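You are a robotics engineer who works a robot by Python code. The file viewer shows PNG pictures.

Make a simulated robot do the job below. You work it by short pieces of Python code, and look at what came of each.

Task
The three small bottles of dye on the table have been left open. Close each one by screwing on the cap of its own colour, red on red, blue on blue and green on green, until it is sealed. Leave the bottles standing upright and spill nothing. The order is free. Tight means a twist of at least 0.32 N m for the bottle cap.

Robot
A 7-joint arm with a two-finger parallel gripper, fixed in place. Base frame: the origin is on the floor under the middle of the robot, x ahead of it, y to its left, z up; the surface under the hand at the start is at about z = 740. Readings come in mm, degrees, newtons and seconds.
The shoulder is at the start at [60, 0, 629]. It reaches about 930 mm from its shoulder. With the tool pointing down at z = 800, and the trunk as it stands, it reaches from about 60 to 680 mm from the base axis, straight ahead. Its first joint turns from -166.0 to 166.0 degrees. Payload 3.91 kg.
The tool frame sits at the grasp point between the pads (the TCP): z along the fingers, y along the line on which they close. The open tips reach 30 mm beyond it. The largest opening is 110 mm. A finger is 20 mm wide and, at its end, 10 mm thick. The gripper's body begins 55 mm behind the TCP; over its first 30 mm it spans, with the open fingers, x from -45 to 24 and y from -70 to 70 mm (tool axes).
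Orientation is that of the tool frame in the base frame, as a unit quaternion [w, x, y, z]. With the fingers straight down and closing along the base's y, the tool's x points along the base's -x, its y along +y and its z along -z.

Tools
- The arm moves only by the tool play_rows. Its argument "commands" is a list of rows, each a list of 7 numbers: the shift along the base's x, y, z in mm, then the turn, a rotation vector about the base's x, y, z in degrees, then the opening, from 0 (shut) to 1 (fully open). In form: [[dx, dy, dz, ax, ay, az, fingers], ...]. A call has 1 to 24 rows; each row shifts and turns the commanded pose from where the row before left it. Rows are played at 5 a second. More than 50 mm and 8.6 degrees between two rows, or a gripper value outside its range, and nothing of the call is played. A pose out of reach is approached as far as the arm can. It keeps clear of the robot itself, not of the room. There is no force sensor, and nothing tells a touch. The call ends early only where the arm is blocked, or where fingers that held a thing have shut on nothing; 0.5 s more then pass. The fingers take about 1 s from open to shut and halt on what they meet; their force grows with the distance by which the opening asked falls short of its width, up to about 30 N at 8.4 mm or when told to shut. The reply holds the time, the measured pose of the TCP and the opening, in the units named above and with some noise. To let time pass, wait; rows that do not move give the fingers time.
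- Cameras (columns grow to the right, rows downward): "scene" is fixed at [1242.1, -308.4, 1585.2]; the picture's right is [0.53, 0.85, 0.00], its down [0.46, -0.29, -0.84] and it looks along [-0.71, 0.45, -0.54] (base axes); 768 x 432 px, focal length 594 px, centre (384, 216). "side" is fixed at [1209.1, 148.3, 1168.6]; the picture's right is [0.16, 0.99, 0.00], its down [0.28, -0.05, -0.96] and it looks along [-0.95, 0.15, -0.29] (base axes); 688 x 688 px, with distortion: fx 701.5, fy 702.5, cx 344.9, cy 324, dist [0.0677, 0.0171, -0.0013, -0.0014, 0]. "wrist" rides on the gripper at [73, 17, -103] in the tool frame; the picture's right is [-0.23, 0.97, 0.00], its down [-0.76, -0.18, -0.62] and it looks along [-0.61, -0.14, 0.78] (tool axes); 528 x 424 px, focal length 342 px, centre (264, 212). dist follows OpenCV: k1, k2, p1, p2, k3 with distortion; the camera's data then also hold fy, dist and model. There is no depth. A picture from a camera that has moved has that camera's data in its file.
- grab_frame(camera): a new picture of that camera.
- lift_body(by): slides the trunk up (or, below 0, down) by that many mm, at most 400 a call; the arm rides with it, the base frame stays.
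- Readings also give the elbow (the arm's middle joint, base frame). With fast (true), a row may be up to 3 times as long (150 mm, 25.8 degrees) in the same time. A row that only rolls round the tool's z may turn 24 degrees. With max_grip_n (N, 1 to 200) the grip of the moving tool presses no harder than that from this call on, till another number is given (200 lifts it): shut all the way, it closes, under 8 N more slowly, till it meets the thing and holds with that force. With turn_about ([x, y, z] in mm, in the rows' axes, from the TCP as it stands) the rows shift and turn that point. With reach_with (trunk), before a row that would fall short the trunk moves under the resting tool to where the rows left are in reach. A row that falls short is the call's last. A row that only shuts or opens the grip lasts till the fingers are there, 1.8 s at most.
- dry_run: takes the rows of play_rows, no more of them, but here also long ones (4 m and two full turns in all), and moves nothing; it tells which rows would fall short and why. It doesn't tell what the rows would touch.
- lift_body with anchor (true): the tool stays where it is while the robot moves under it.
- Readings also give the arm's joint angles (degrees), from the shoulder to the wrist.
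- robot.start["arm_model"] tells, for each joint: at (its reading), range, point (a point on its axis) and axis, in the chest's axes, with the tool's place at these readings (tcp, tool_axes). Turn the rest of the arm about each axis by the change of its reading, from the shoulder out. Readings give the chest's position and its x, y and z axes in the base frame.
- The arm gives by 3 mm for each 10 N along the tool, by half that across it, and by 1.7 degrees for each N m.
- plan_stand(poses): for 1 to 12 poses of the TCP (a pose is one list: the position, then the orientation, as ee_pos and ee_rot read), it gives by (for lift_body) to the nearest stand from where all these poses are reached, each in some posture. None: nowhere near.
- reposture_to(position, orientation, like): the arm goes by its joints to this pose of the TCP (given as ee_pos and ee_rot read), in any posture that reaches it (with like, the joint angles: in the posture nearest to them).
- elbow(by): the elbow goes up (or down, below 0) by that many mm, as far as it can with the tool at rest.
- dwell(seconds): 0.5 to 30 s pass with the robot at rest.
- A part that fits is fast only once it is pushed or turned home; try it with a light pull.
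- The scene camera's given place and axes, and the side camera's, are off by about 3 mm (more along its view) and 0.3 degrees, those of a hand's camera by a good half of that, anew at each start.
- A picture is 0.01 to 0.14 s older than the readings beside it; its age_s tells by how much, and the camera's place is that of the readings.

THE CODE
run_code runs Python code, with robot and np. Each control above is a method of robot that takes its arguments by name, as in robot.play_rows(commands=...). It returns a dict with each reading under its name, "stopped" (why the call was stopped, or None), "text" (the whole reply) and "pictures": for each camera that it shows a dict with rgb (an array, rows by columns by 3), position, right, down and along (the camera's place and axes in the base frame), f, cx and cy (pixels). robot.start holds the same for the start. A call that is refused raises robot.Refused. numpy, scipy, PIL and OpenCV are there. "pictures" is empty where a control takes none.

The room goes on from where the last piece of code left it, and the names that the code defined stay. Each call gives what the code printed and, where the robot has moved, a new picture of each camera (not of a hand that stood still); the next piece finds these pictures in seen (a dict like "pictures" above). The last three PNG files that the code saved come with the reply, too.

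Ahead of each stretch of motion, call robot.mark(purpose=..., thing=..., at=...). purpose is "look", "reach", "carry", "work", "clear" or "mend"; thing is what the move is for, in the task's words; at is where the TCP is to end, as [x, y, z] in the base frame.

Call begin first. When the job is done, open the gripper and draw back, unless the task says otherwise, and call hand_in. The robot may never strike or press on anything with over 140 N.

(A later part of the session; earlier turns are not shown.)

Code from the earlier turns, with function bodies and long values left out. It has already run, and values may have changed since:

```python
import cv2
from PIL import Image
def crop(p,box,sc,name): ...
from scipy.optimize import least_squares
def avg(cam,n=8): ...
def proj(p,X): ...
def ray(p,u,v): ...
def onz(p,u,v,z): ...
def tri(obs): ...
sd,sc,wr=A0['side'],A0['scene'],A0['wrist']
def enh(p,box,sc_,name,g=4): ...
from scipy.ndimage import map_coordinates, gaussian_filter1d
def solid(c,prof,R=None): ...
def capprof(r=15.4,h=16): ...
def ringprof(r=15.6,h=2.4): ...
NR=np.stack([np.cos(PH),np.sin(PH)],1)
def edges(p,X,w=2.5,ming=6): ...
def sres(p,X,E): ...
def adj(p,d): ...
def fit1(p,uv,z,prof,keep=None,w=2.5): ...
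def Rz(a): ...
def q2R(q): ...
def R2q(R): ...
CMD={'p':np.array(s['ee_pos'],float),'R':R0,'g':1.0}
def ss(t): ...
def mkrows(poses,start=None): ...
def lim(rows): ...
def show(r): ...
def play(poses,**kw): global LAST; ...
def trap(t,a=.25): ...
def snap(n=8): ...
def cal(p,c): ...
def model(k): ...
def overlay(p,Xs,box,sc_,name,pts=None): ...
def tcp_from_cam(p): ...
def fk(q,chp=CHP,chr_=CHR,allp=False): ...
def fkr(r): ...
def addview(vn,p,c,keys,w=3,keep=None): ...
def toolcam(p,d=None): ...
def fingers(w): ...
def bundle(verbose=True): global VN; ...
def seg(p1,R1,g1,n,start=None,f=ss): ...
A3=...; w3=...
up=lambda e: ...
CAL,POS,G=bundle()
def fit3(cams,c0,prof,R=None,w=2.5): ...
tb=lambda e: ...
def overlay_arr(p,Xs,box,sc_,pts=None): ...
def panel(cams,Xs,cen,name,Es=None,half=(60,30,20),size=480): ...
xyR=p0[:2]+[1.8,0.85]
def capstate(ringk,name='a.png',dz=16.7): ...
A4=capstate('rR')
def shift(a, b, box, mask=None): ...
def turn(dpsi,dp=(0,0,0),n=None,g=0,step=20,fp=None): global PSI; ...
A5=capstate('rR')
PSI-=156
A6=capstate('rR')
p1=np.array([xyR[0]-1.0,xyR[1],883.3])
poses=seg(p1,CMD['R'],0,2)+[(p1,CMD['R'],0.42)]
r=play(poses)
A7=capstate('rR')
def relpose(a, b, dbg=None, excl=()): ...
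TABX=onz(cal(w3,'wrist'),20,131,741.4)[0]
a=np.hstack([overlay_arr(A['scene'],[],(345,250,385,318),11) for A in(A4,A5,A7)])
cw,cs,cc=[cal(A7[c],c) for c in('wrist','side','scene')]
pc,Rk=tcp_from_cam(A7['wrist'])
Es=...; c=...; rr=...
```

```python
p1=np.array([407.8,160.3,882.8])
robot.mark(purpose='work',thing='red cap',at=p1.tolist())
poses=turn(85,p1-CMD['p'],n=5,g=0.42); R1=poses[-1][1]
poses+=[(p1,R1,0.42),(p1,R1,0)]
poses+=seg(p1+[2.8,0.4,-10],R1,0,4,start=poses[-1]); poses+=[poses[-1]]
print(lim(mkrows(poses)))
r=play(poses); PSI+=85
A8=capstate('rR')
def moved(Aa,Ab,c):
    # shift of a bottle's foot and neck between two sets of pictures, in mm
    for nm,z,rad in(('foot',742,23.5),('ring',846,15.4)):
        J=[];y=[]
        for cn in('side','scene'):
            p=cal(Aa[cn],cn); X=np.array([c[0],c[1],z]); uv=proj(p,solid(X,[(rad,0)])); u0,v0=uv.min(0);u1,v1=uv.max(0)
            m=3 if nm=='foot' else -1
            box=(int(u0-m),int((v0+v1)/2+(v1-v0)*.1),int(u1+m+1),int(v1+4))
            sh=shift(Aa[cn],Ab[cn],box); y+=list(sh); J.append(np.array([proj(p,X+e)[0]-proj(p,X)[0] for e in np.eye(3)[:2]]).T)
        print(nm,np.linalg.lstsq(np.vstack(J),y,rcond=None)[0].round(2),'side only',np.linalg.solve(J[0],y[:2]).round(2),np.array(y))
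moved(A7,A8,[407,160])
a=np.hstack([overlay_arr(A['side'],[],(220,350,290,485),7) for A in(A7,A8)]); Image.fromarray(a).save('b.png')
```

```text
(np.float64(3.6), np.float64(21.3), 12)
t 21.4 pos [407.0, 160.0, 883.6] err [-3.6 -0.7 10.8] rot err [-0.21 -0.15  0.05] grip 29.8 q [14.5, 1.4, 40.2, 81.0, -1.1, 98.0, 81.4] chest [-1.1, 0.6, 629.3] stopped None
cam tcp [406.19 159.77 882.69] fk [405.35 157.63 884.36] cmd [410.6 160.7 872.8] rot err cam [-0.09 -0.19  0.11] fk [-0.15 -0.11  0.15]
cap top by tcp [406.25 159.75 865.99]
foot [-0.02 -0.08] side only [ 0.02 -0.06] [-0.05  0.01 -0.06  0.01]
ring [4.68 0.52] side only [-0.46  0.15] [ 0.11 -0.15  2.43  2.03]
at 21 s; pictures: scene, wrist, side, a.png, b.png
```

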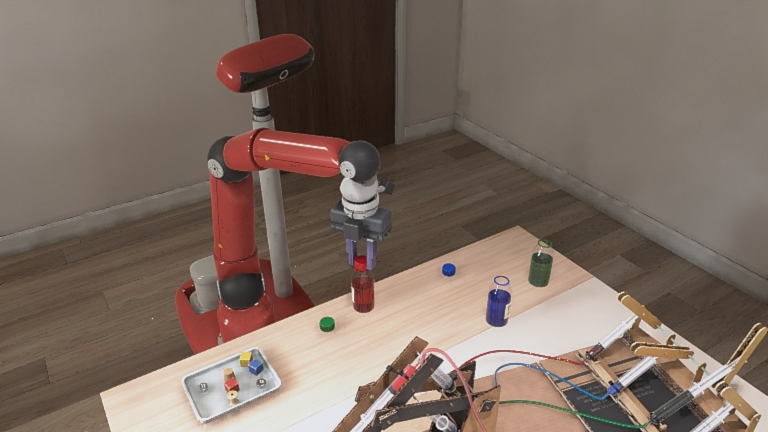

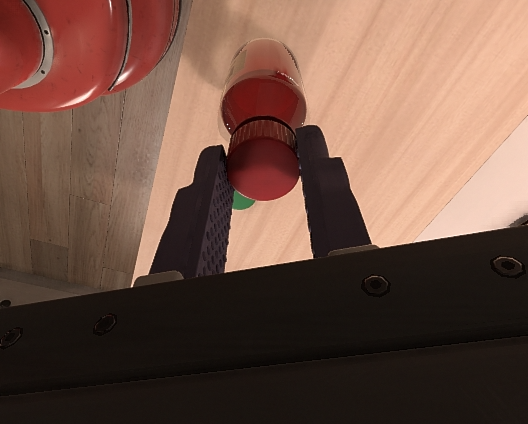

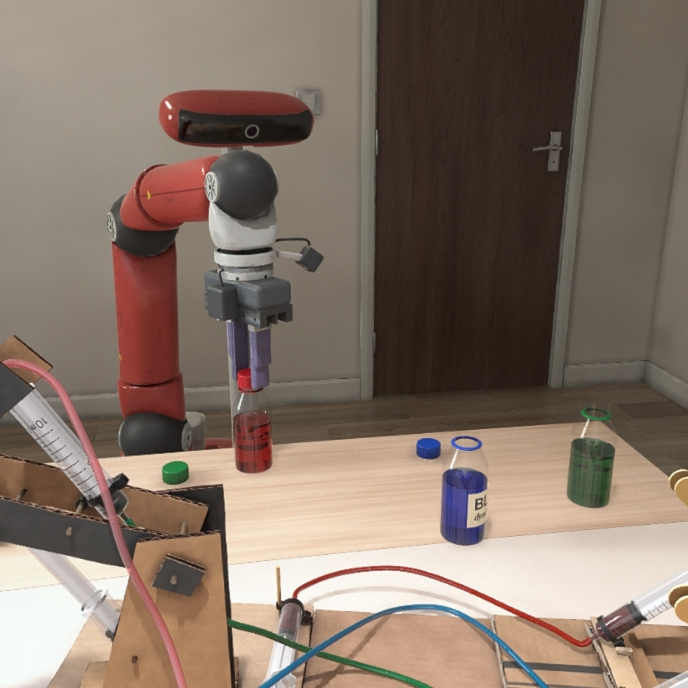

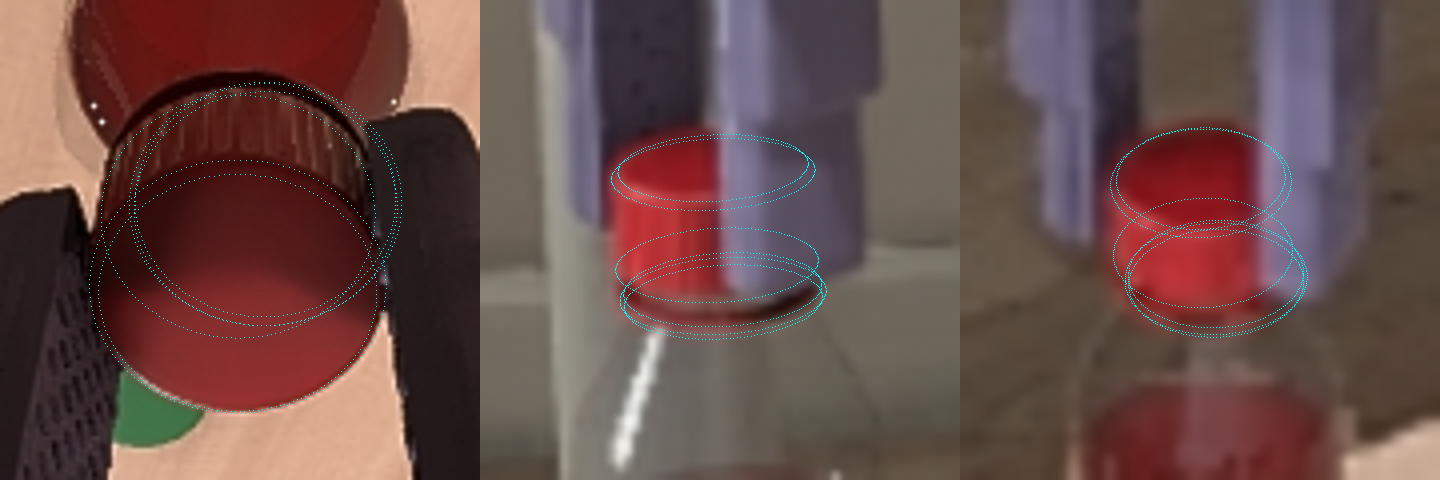

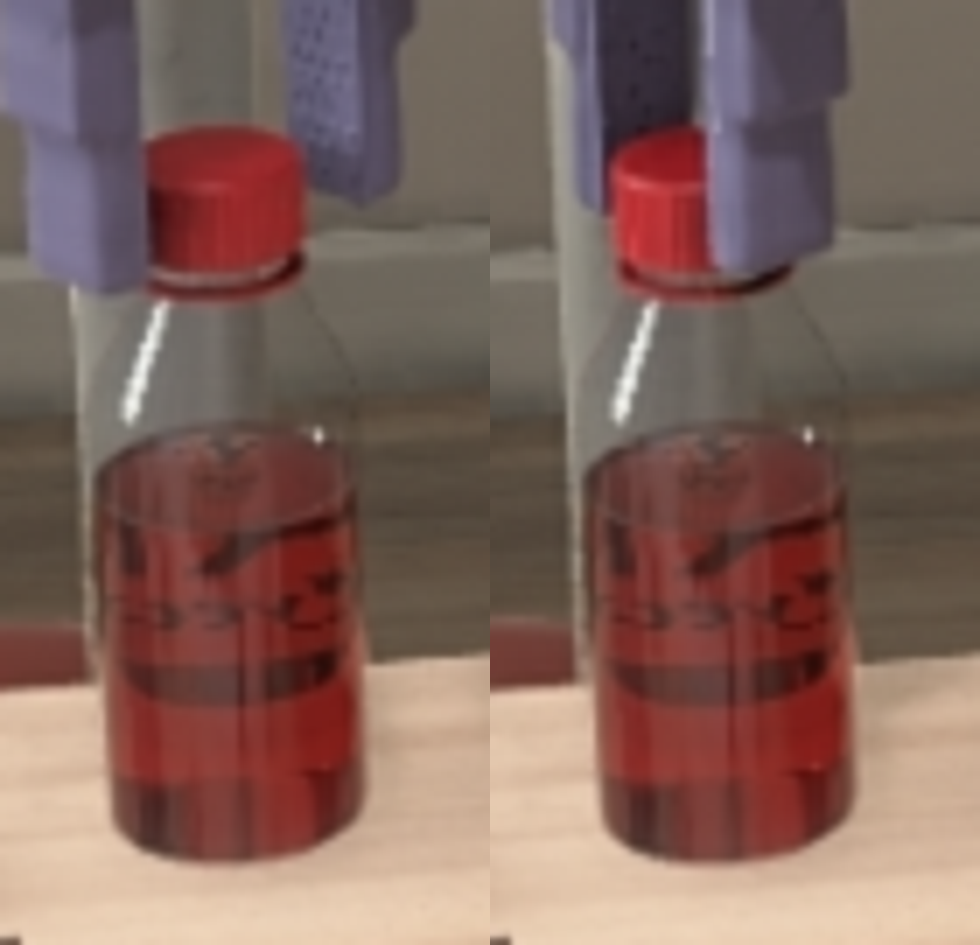

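```python
robot.mark(purpose='work',thing='red cap',at=[407.,160.,883.])
poses=turn(-60,n=7); poses+=[poses[-1]]
r=play(poses); PSI-=60
A9=capstate('rR')
moved(A8,A9,[407,160])
def con(p,g=2.0):
    q=dict(p); a=p['rgbf']; q['rgb']=np.clip(a+(a-cv2.GaussianBlur(a,(0,0),6))*g,0,255).astype(np.uint8); return q
a=np.hstack([overlay_arr(con(A['wrist'],1),[],(205,25,325,210),5) for A in(A8,A9)]); Image.fromarray(a).save('b.png')
a=np.hstack([overlay_arr(A['side'],[],(220,350,290,485),7) for A in(A8,A9)]); Image.fromarray(a).save('c.png')
```

```text
t 23.3 pos [407.6, 159.3, 883.5] err [-3.  -1.4 10.7] rot err [-0.1  -0.06  0.27] grip 29.8 q [12.2, 1.6, 38.0, 80.7, -1.1, 98.0, 141.3] chest [-1.2, 0.7, 629.0] stopped None
cam tcp [407.59 160.65 883.67] fk [406.48 158.61 884.54] cmd [410.6 160.7 872.8] rot err cam [-0.09 -0.03  0.41] fk [-0.04 -0.18  0.34]
cap top by tcp [407.6  160.62 866.97]
foot [1.03 0.83] side only [1.12 0.88] [0.74 0.37 0.51 0.15]
ring [ 0.96 -0.31] side only [1.72 0.43] [ 0.4   0.51 -0.87  0.94]
at 23 s; pictures: scene, wrist, side, a.png, b.png, c.png
```

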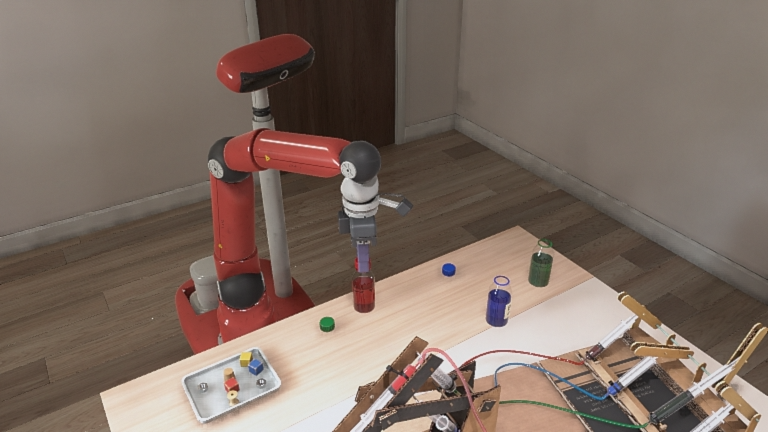

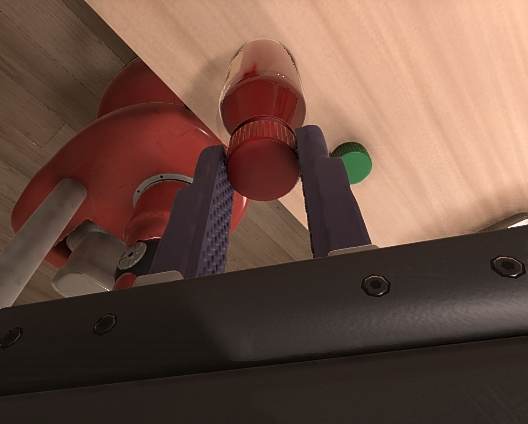

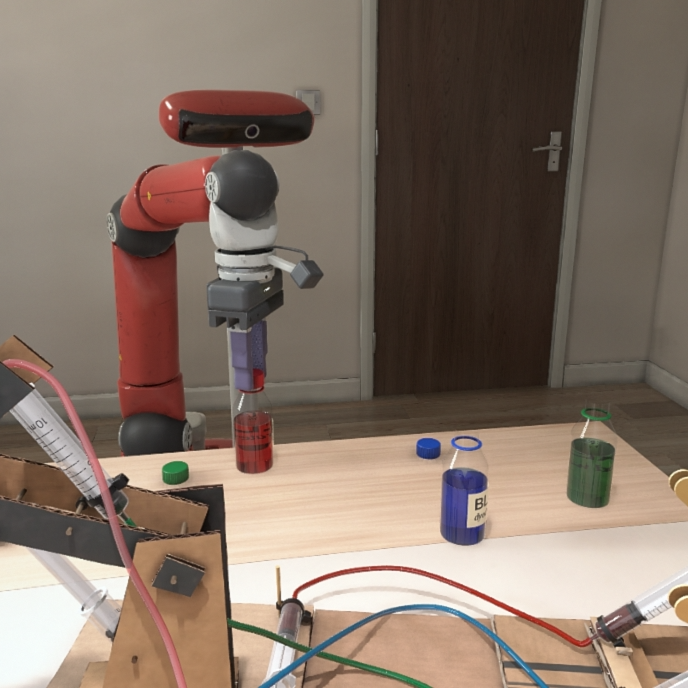

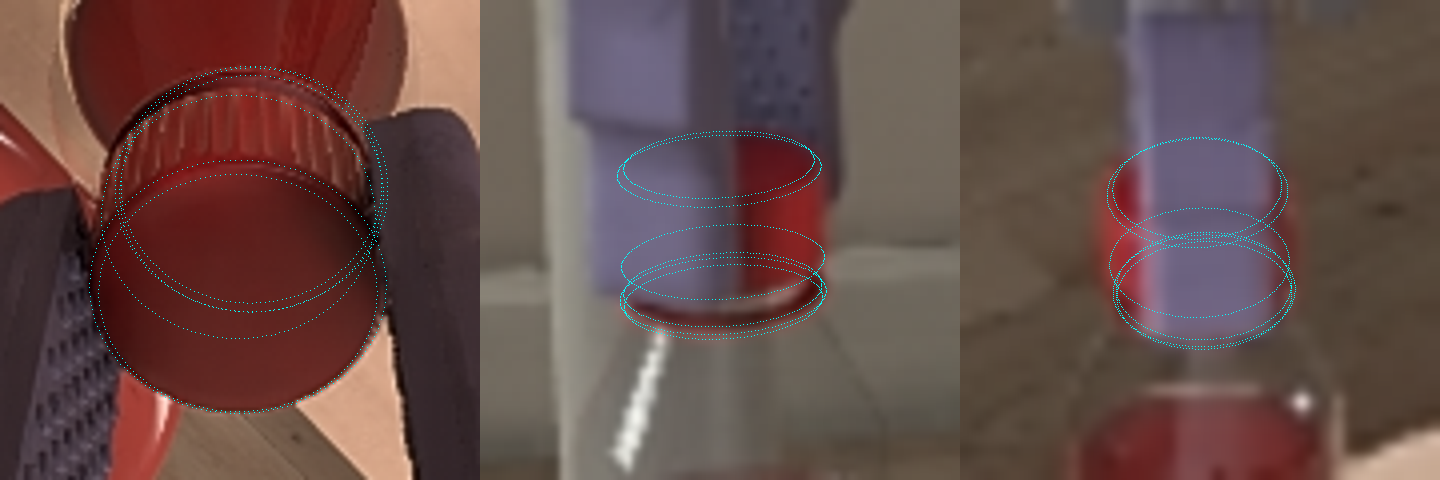

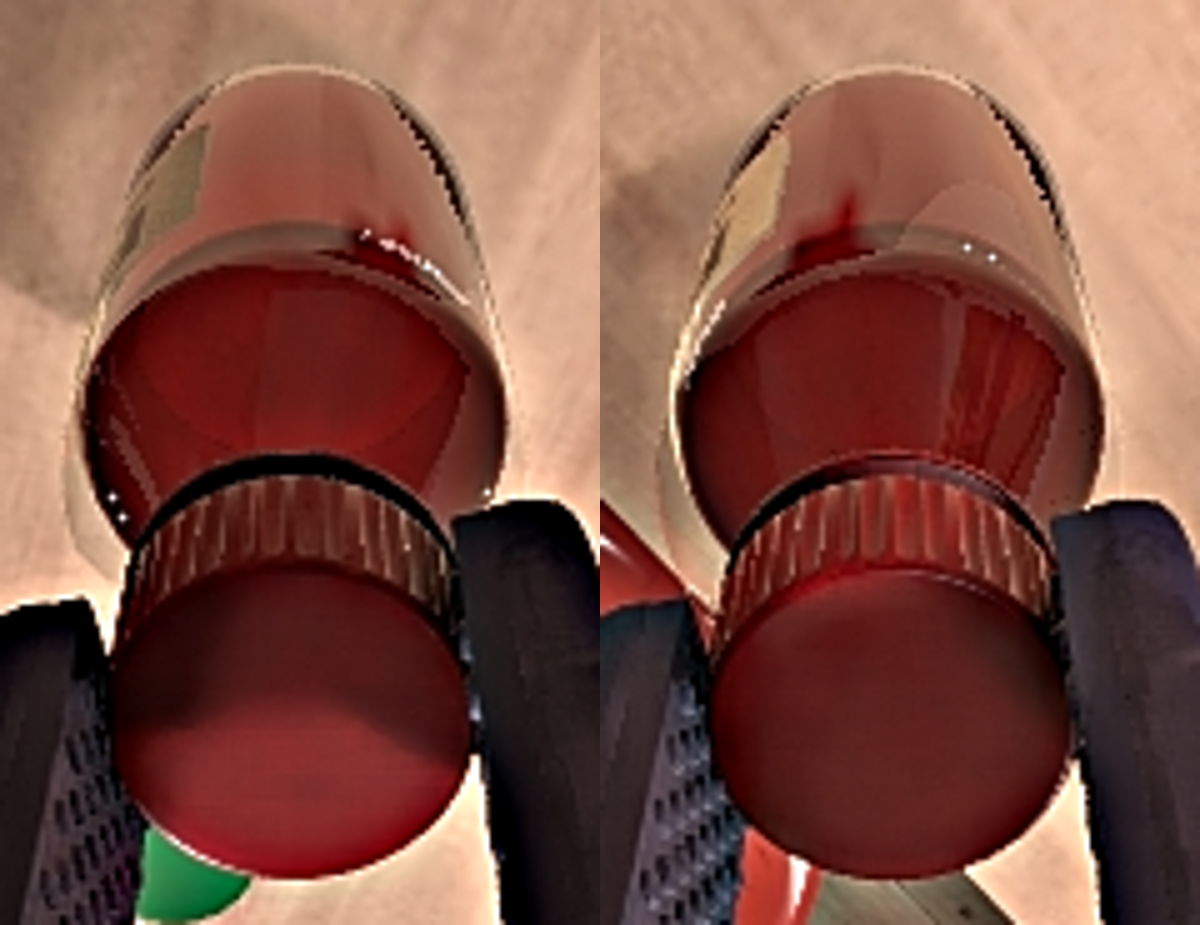

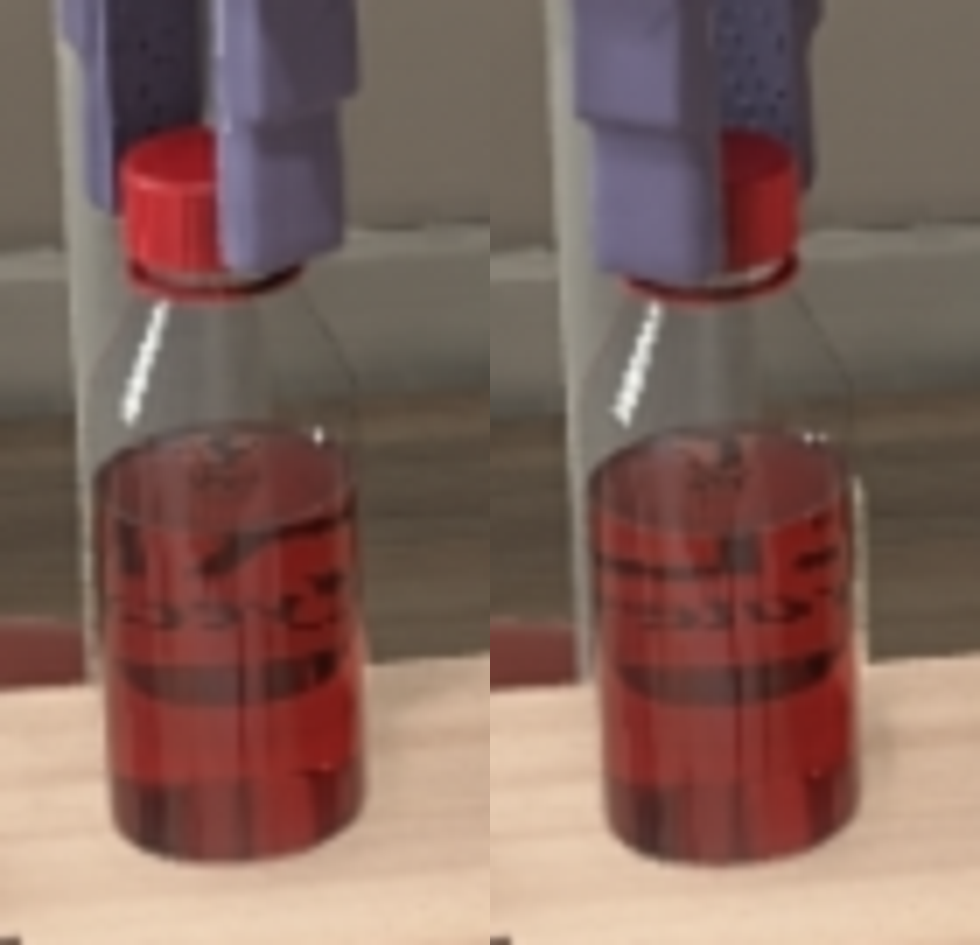

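```python
print(LAST['chest axes'],A9['wrist']['age_s'])
r=robot.dwell(seconds=0.6); LAST=r; show(r); print(r['chest axes'])
A10=capstate('rR')
relpose(A9['wrist'],A10['wrist'],excl=[POS['cG']])
```

```text
[[1.0, 0.0, 0.0009], [0.0, 1.0, -0.0011], [-0.0009, 0.0011, 1.0]] 0.092
t 23.9 pos [407.6, 159.3, 883.5] err [-3.  -1.4 10.7] rot err [-0.1  -0.06  0.17] grip 29.8 q [12.2, 1.6, 38.0, 80.7, -1.1, 98.0, 141.4] chest [-1.2, 0.7, 629.0] stopped None
[[1.0, 0.0, 0.0009], [0.0, 1.0, -0.001], [-0.0009, 0.001, 1.0]]
cam tcp [407.5  160.63 883.67] fk [406.48 158.59 884.56] cmd [410.6 160.7 872.8] rot err cam [-0.09 -0.03  0.31] fk [-0.04 -0.18  0.24]
cap top by tcp [407.51 160.6  866.97]
image motion: shift [ 0.04  0.08 -0.03] rot [ 0.    -0.006 -0.097] n 15073 5244 res 0.0008 of 0.0077
at 24 s; pictures: scene, wrist, side, a.png
```

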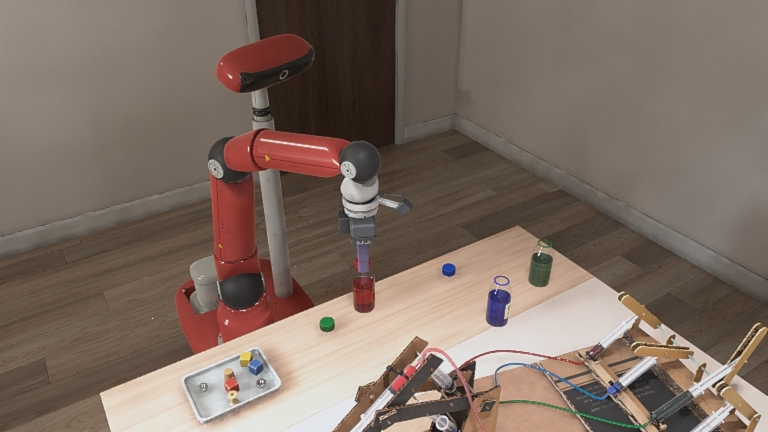

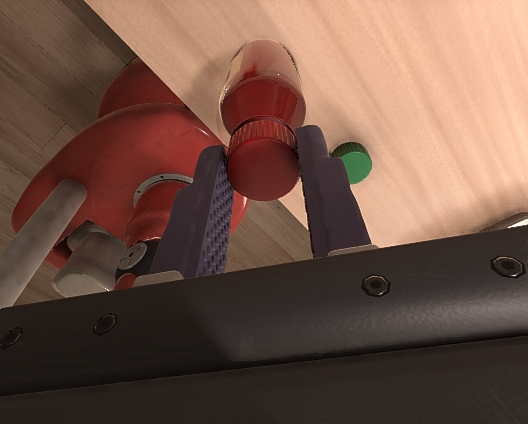

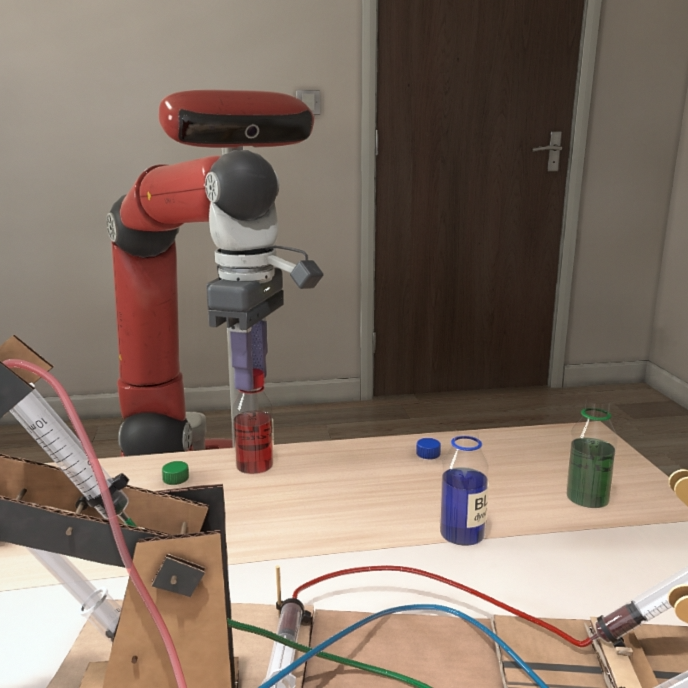

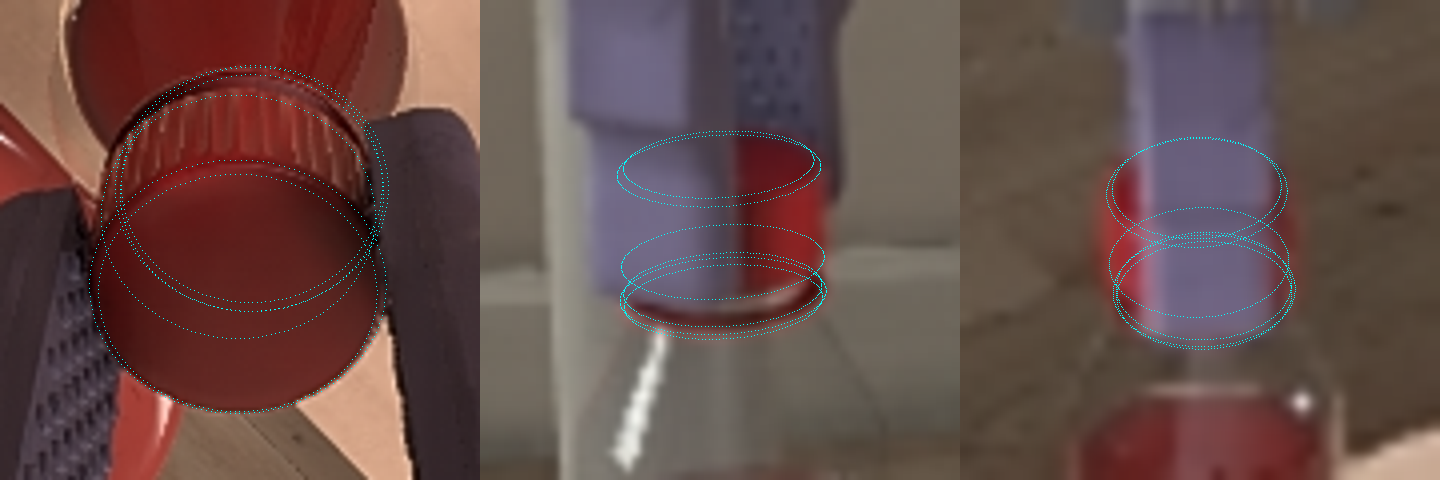

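```python
robot.mark(purpose='work',thing='red cap',at=[407.5,160.,883.])
p1=CMD['p']+[1.1,0.2,-4]
poses=seg(p1,CMD['R'],0,2); R_=CMD['R']
poses+=[(p1,R_*Rz(a),0) for a in(6,14,20,22,22)]
r=play(poses); PSI-=22; print(r['chest axes'])
A11=capstate('rR')
moved(A10,A11,[408,160.5])
a=np.hstack([overlay_arr(con(A['wrist'],1),[],(205,25,325,210),5) for A in(A10,A11)]); Image.fromarray(a).save('b.png')
```

```text
t 25.6 pos [408.1, 159.3, 883.1] err [-3.6 -1.6 14.3] rot err [ 0.1  -0.58  0.56] grip 29.8 q [11.6, 1.3, 37.1, 81.0, -0.9, 97.3, 162.8] chest [-1.4, 0.5, 629.1] stopped None
[[1.0, 0.0, 0.0014], [0.0, 1.0, -0.0008], [-0.0014, 0.0008, 1.0]]
cam tcp [407.7  160.39 883.34] fk [407.08 158.33 884.67] cmd [411.7 160.9 868.8] rot err cam [ 0.13 -0.59  0.57] fk [ 0.24 -0.78  0.58]
cap top by tcp [407.87 160.43 866.64]
foot [1.01 0.13] side only [0.95 0.07] [0.08 0.36 0.38 0.2 ]
ring [ 0.73 -0.13] side only [ 0.81 -0.16] [-0.11  0.26  0.15  0.15]
at 26 s; pictures: scene, wrist, side, a.png, b.png
```

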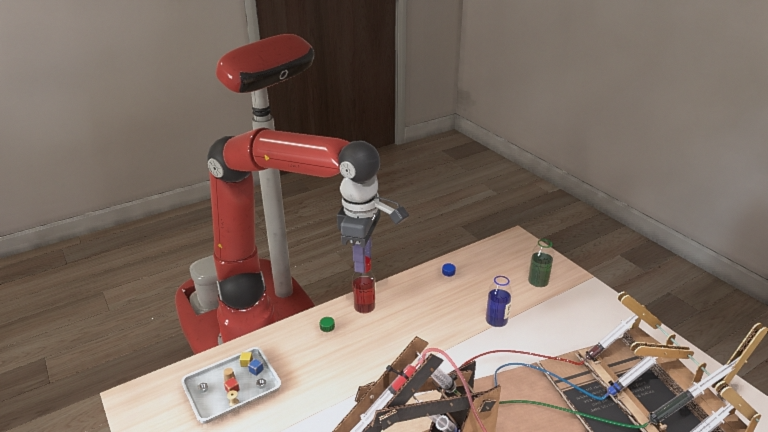

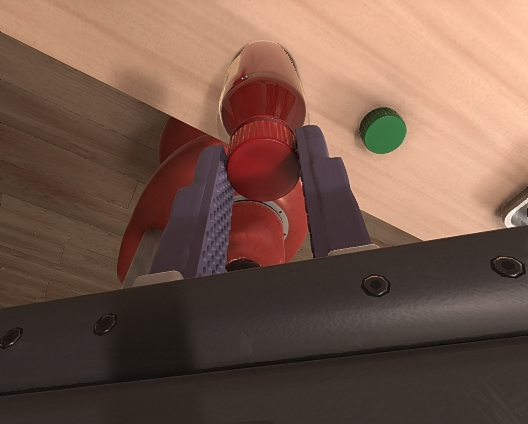

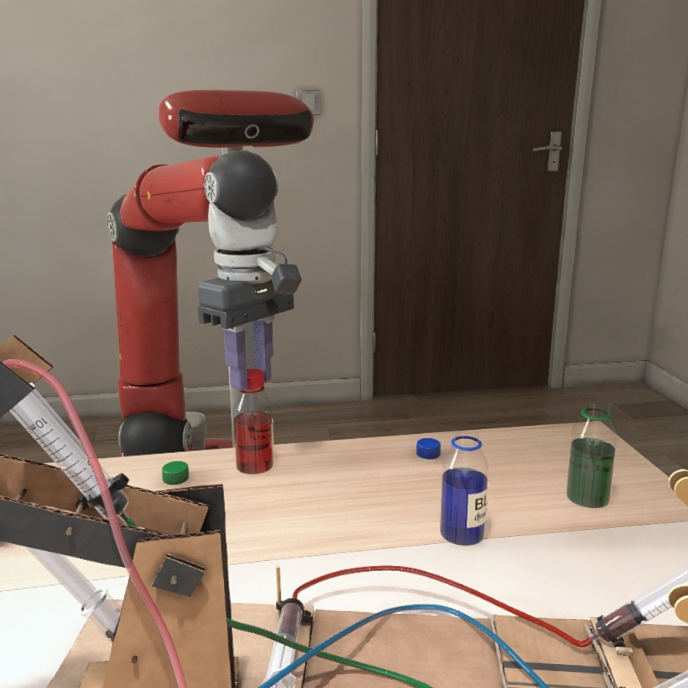

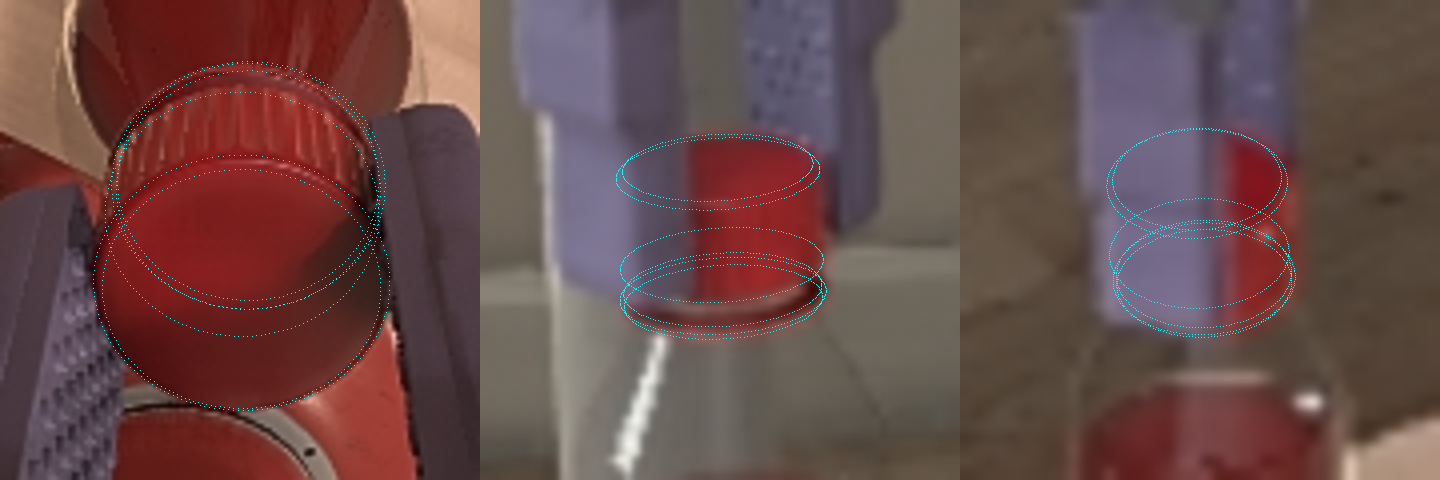

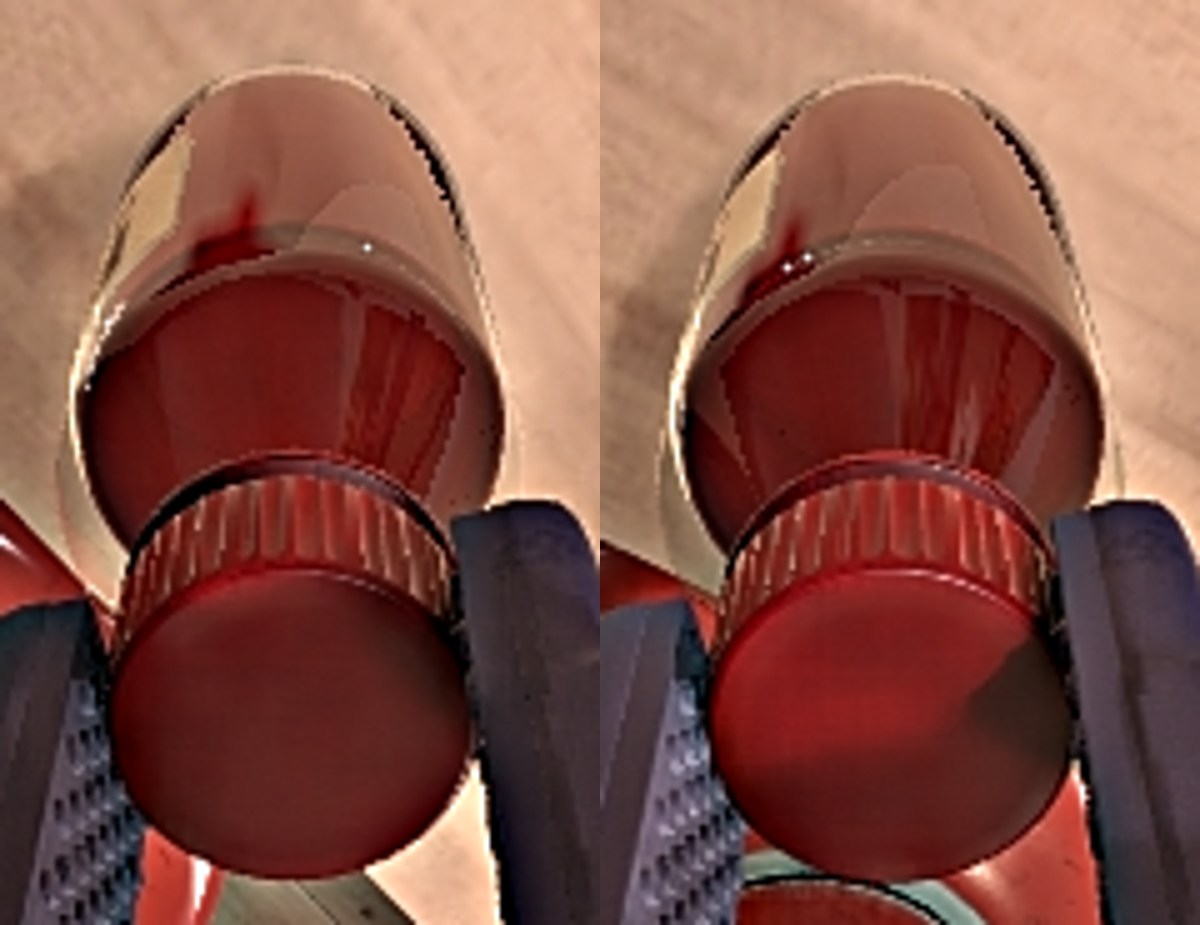

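```python
p1=np.array([408.8,160.5,883.])
robot.mark(purpose='clear',thing='red cap',at=p1.tolist())
poses=seg(p1,CMD['R'],0,3)+[(p1,CMD['R'],0.5)]
r=play(poses)
A12=capstate('rR')
d=relpose(A11['wrist'],A12['wrist'],excl=[POS['cG']]); print('twist N m',-d[2]/1.7)
moved(A11,A12,[408.5,160.5])
a=np.hstack([overlay_arr(A['side'],[],(220,350,290,485),7) for A in(A7,A12)]); Image.fromarray(a).save('b.png')
```

```text
t 26.7 pos [408.9, 159.3, 883.8] err [ 0.1 -1.2  0.8] rot err [ 0.11  0.04 -0.06] grip 54.4 q [11.6, 1.4, 36.9, 80.6, -0.6, 98.2, 163.3] chest [1.1, -0.8, 627.8] stopped None
cam tcp [408.5  159.82 884.17] fk [408.61 155.91 883.97] cmd [408.8 160.5 883. ] rot err cam [ 0.16  0.14 -0.04] fk [ 0.25  0.04 -0.09]
cap top by tcp [408.46 159.87 867.47]
image motion: shift [ 0.6  -0.35  0.68] rot [ 0.037  0.764 -0.662] n 16947 6709 res 0.0014 of 0.0079
twist N m 0.3894529683486406
foot [-0.36 -0.02] side only [-0.34  0.01] [ 0.   -0.13 -0.13 -0.07]
ring [-1.57 -1.06] side only [0.14 0.04] [ 0.04  0.04 -2.37  0.59]
at 27 s; pictures: scene, wrist, side, a.png, b.png
```

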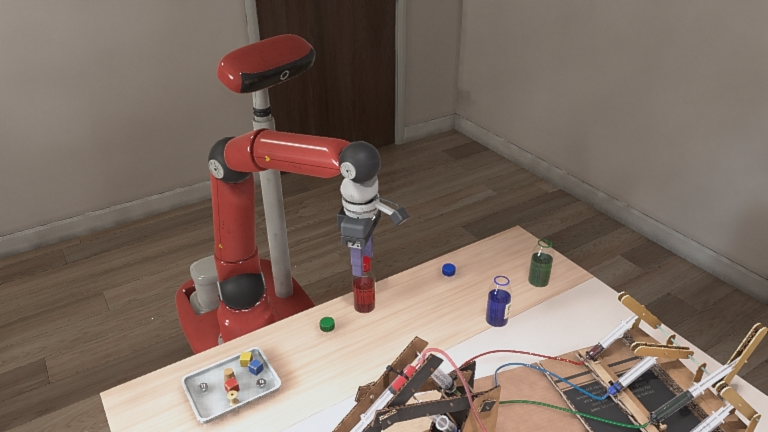

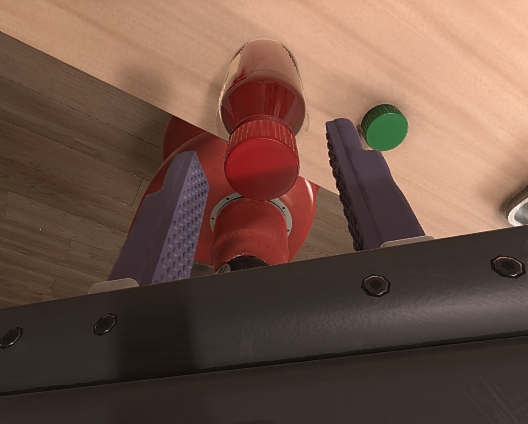

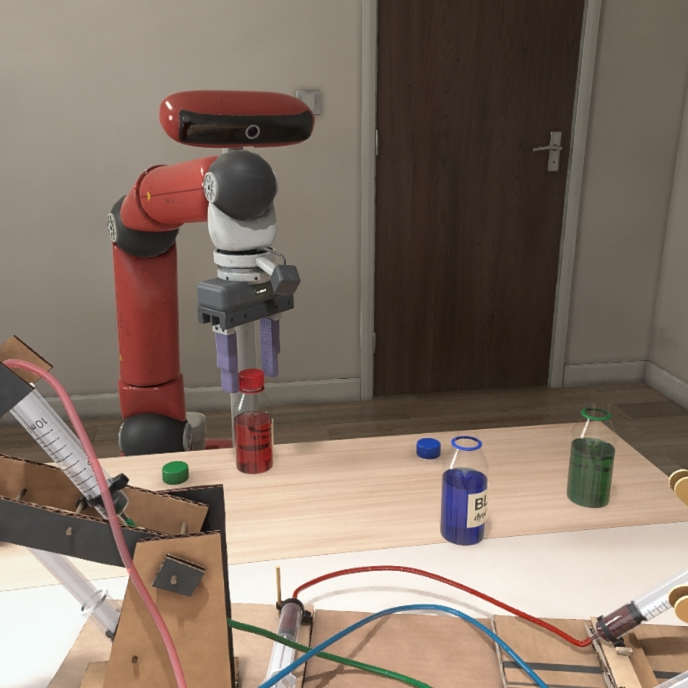

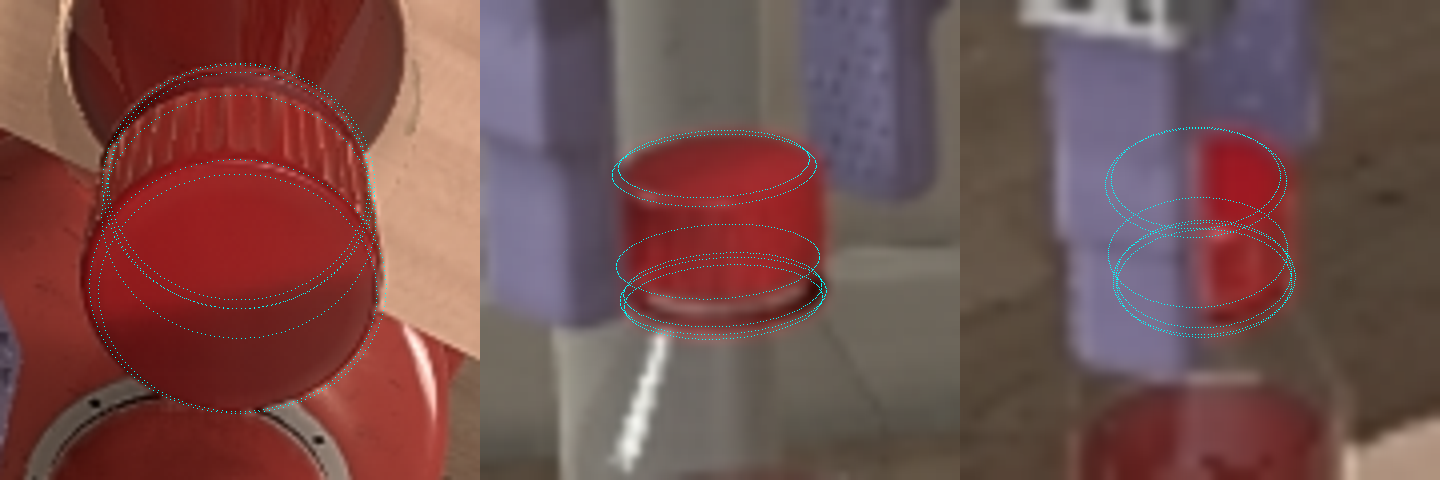

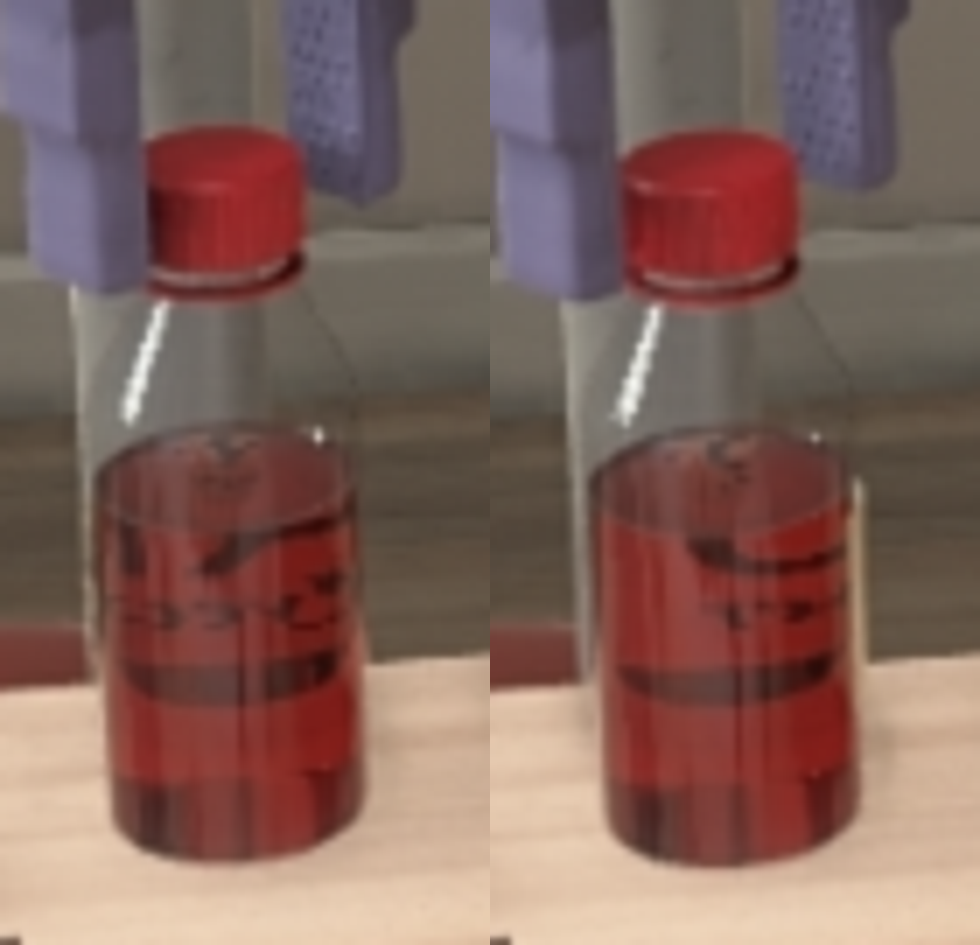

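```python
def unwrap(p,c,rad,z0,z1,a0,a1,axis=np.array([0,0,1.]),n=120,da=.25):
    an=np.radians(np.arange(a0,a1,da)); zs=np.linspace(z0,z1,n)
    X=np.array(c)+zs[:,None,None]*axis+rad*np.stack([np.cos(an),np.sin(an),0*an],1)[None]
    uv=proj(p,X.reshape(-1,3)); return np.stack([map_coordinates(p['rgbf'][...,k],[uv[:,1]-.5,uv[:,0]-.5],order=3) for k in range(3)],-1).reshape(n,len(an),3)
def inhand(w,a0=-60,a1=90):
    q=toolcam(w)
    # foot of the bottle (tool z = 142.3) and cap top (z = 16.7)
    E=[e for e in edges(q,solid([0,0,142.3],[(22.5,0),(23.3,-1.5)]),3.5) if NR[e[0]][1]<-.55]
    ft=least_squares(lambda x:sres(q,solid([*x,142.3],[(22.5,0),(23.3,-1.5)]),E),[0,0],loss='cauchy',f_scale=.3).x
    pr=[(14.2,0),(15.16,1)]
    E=[e for e in edges(q,solid([0,0,16.7],pr),2.5,ming=2) if NR[e[0]][1]>.2]
    tp=least_squares(lambda x:sres(q,solid([*x,16.7],pr),E),[0,0],loss='cauchy',f_scale=.3).x
    ax=np.array([*(ft-tp)/125.6,1]); c=np.array([*tp,16.7])
    lab=unwrap(q,c,23.7,65,112,a0,a1,ax); rib=unwrap(q,c,15.1,2,14,a0,a1,ax,n=60)
    return ft,tp,lab,rib
ims=[];ribs=[]
for A in(A8,A9,A10,A11,A12):
    ft,tp,lab,rib=inhand(A['wrist'])
    g=np.log(lab[30:90,:,1].mean(0)/lab[30:90,:,0].mean(0)); dg=gaussian_filter1d(g,4,order=1); i=np.argmin(dg[80:260])+80
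    rb=np.log(rib.mean((0,2))); rb=rb-gaussian_filter1d(rb,25); an=np.arange(-60,90,.25); wn=np.exp(-((an-13)/35)**2)
    amp={n:(rb*wn*np.exp(-1j*n*np.radians(an))).sum() for n in range(30,90)}; nb=max(amp,key=lambda n:abs(amp[n]))
    print('foot',ft.round(2),'top',tp.round(2),'label edge',-60+i*.25,'ribs',nb,[round(-np.degrees(np.angle(amp[n]))/n,2) for n in(36,40,48)])
    ims+=[lab,rib*1.6]
Image.fromarray(np.clip(np.vstack(ims),0,255).astype(np.uint8)).resize((1200,900)).save('a.png')
```

```text
foot [0.03 0.53] top [ 0.22 -0.02] label edge -12.5 ribs 41 [np.float64(2.39), np.float64(-0.55), np.float64(-1.74)]
foot [ 0.17 -0.65] top [ 0.12 -0.09] label edge -17.25 ribs 41 [np.float64(3.73), np.float64(-0.63), np.float64(-0.99)]
foot [ 0.06 -0.74] top [ 0.1  -0.09] label edge -17.0 ribs 41 [np.float64(3.76), np.float64(-0.63), np.float64(-1.05)]
foot [-0.86 -1.11] top [-0.2 -0.1] label edge -20.25 ribs 40 [np.float64(3.2), np.float64(-1.42), np.float64(-1.26)]
foot [ 0.09 -0.36] top [ 0.46 -0.56] label edge -21.25 ribs 41 [np.float64(1.89), np.float64(-2.37), np.float64(-2.54)]
at 27 s; pictures: a.png
```

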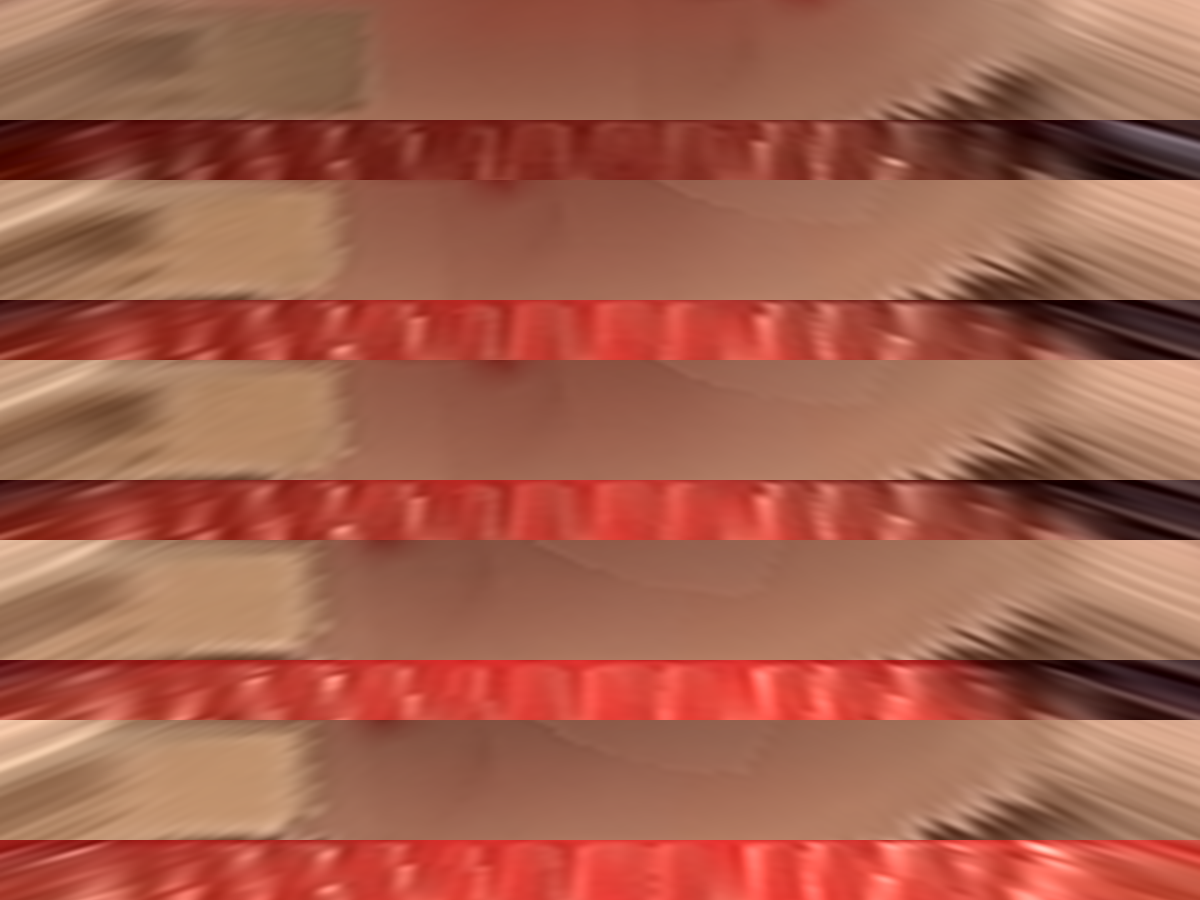

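```python
p1=np.array([408.8,161.0,882.5])
robot.mark(purpose='work',thing='red cap',at=p1.tolist())
poses=turn(24,p1-CMD['p'],n=2,g=0.40); R1=poses[-1][1]
poses+=[(p1,R1,0)]
p2=p1+[5.5,0.6,-18.5]
poses+=seg(p2,R1,0,4,start=poses[-1])
poses+=[(p2,R1*Rz(a),0) for a in(4,11,18,23,24,24)]
r=play(poses); print(r['chest axes'])
A13=capstate('rR')
moved(A12,A13,[408.5,160.5])
def relturn(As,name='b.png'):
    ims=[]
    for A in As:
        ft,tp,lab,rib=inhand(A['wrist'])
        g=np.log(lab[30:90,:,1].mean(0)/lab[30:90,:,0].mean(0)); dg=gaussian_filter1d(g,4,order=1); i=np.argmin(dg[60:260])+60
        rb=np.log(np.maximum(rib.mean((0,2)),1)); rb=rb-gaussian_filter1d(rb,25); an=np.arange(-60,90,.25); wn=np.exp(-((an-13)/35)**2)
        print('foot',ft.round(2),'top',tp.round(2),'label edge',-60+i*.25,'rib phase',round(-np.degrees(np.angle((rb*wn*np.exp(-40j*np.radians(an))).sum()))/40,2))
        ims+=[lab,rib*1.6]
    Image.fromarray(np.clip(np.vstack(ims),0,255).astype(np.uint8)).resize((1200,180*len(As))).save(name)
relturn([A12,A13])
```

```text
t 30.0 pos [410.2, 163.2, 878.7] err [-4.1  1.6 14.7] rot err [ 0.35 -0.6   0.45] grip 29.5 q [10.1, 1.7, 35.9, 81.3, -0.9, 96.7, 163.1] chest [-0.3, 0.7, 629.4] stopped None
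[[1.0, 0.0001, 0.0018], [-0.0001, 1.0, -0.0012], [-0.0018, 0.0012, 1.0]]
cam tcp [410.51 162.49 879.96] fk [410.34 160.99 881.01] cmd [414.3 161.6 864. ] rot err cam [ 0.26 -0.68  0.49] fk [ 0.39 -0.67  0.59]
cap top by tcp [410.71 162.57 863.26]
foot [2.95 3.37] side only [2.84 3.36] [2.79 0.87 2.11 0.24]
ring [2.02 4.  ] side only [2.22 2.66] [ 2.28  0.55  3.79 -1.73]
foot [ 0.09 -0.36] top [ 0.46 -0.56] label edge -21.25 rib phase -2.37
foot [-1.04 -0.82] top [-0.27 -0.8 ] label edge -1.75 rib phase 2.41
at 30 s; pictures: scene, wrist, side, a.png, b.png
```

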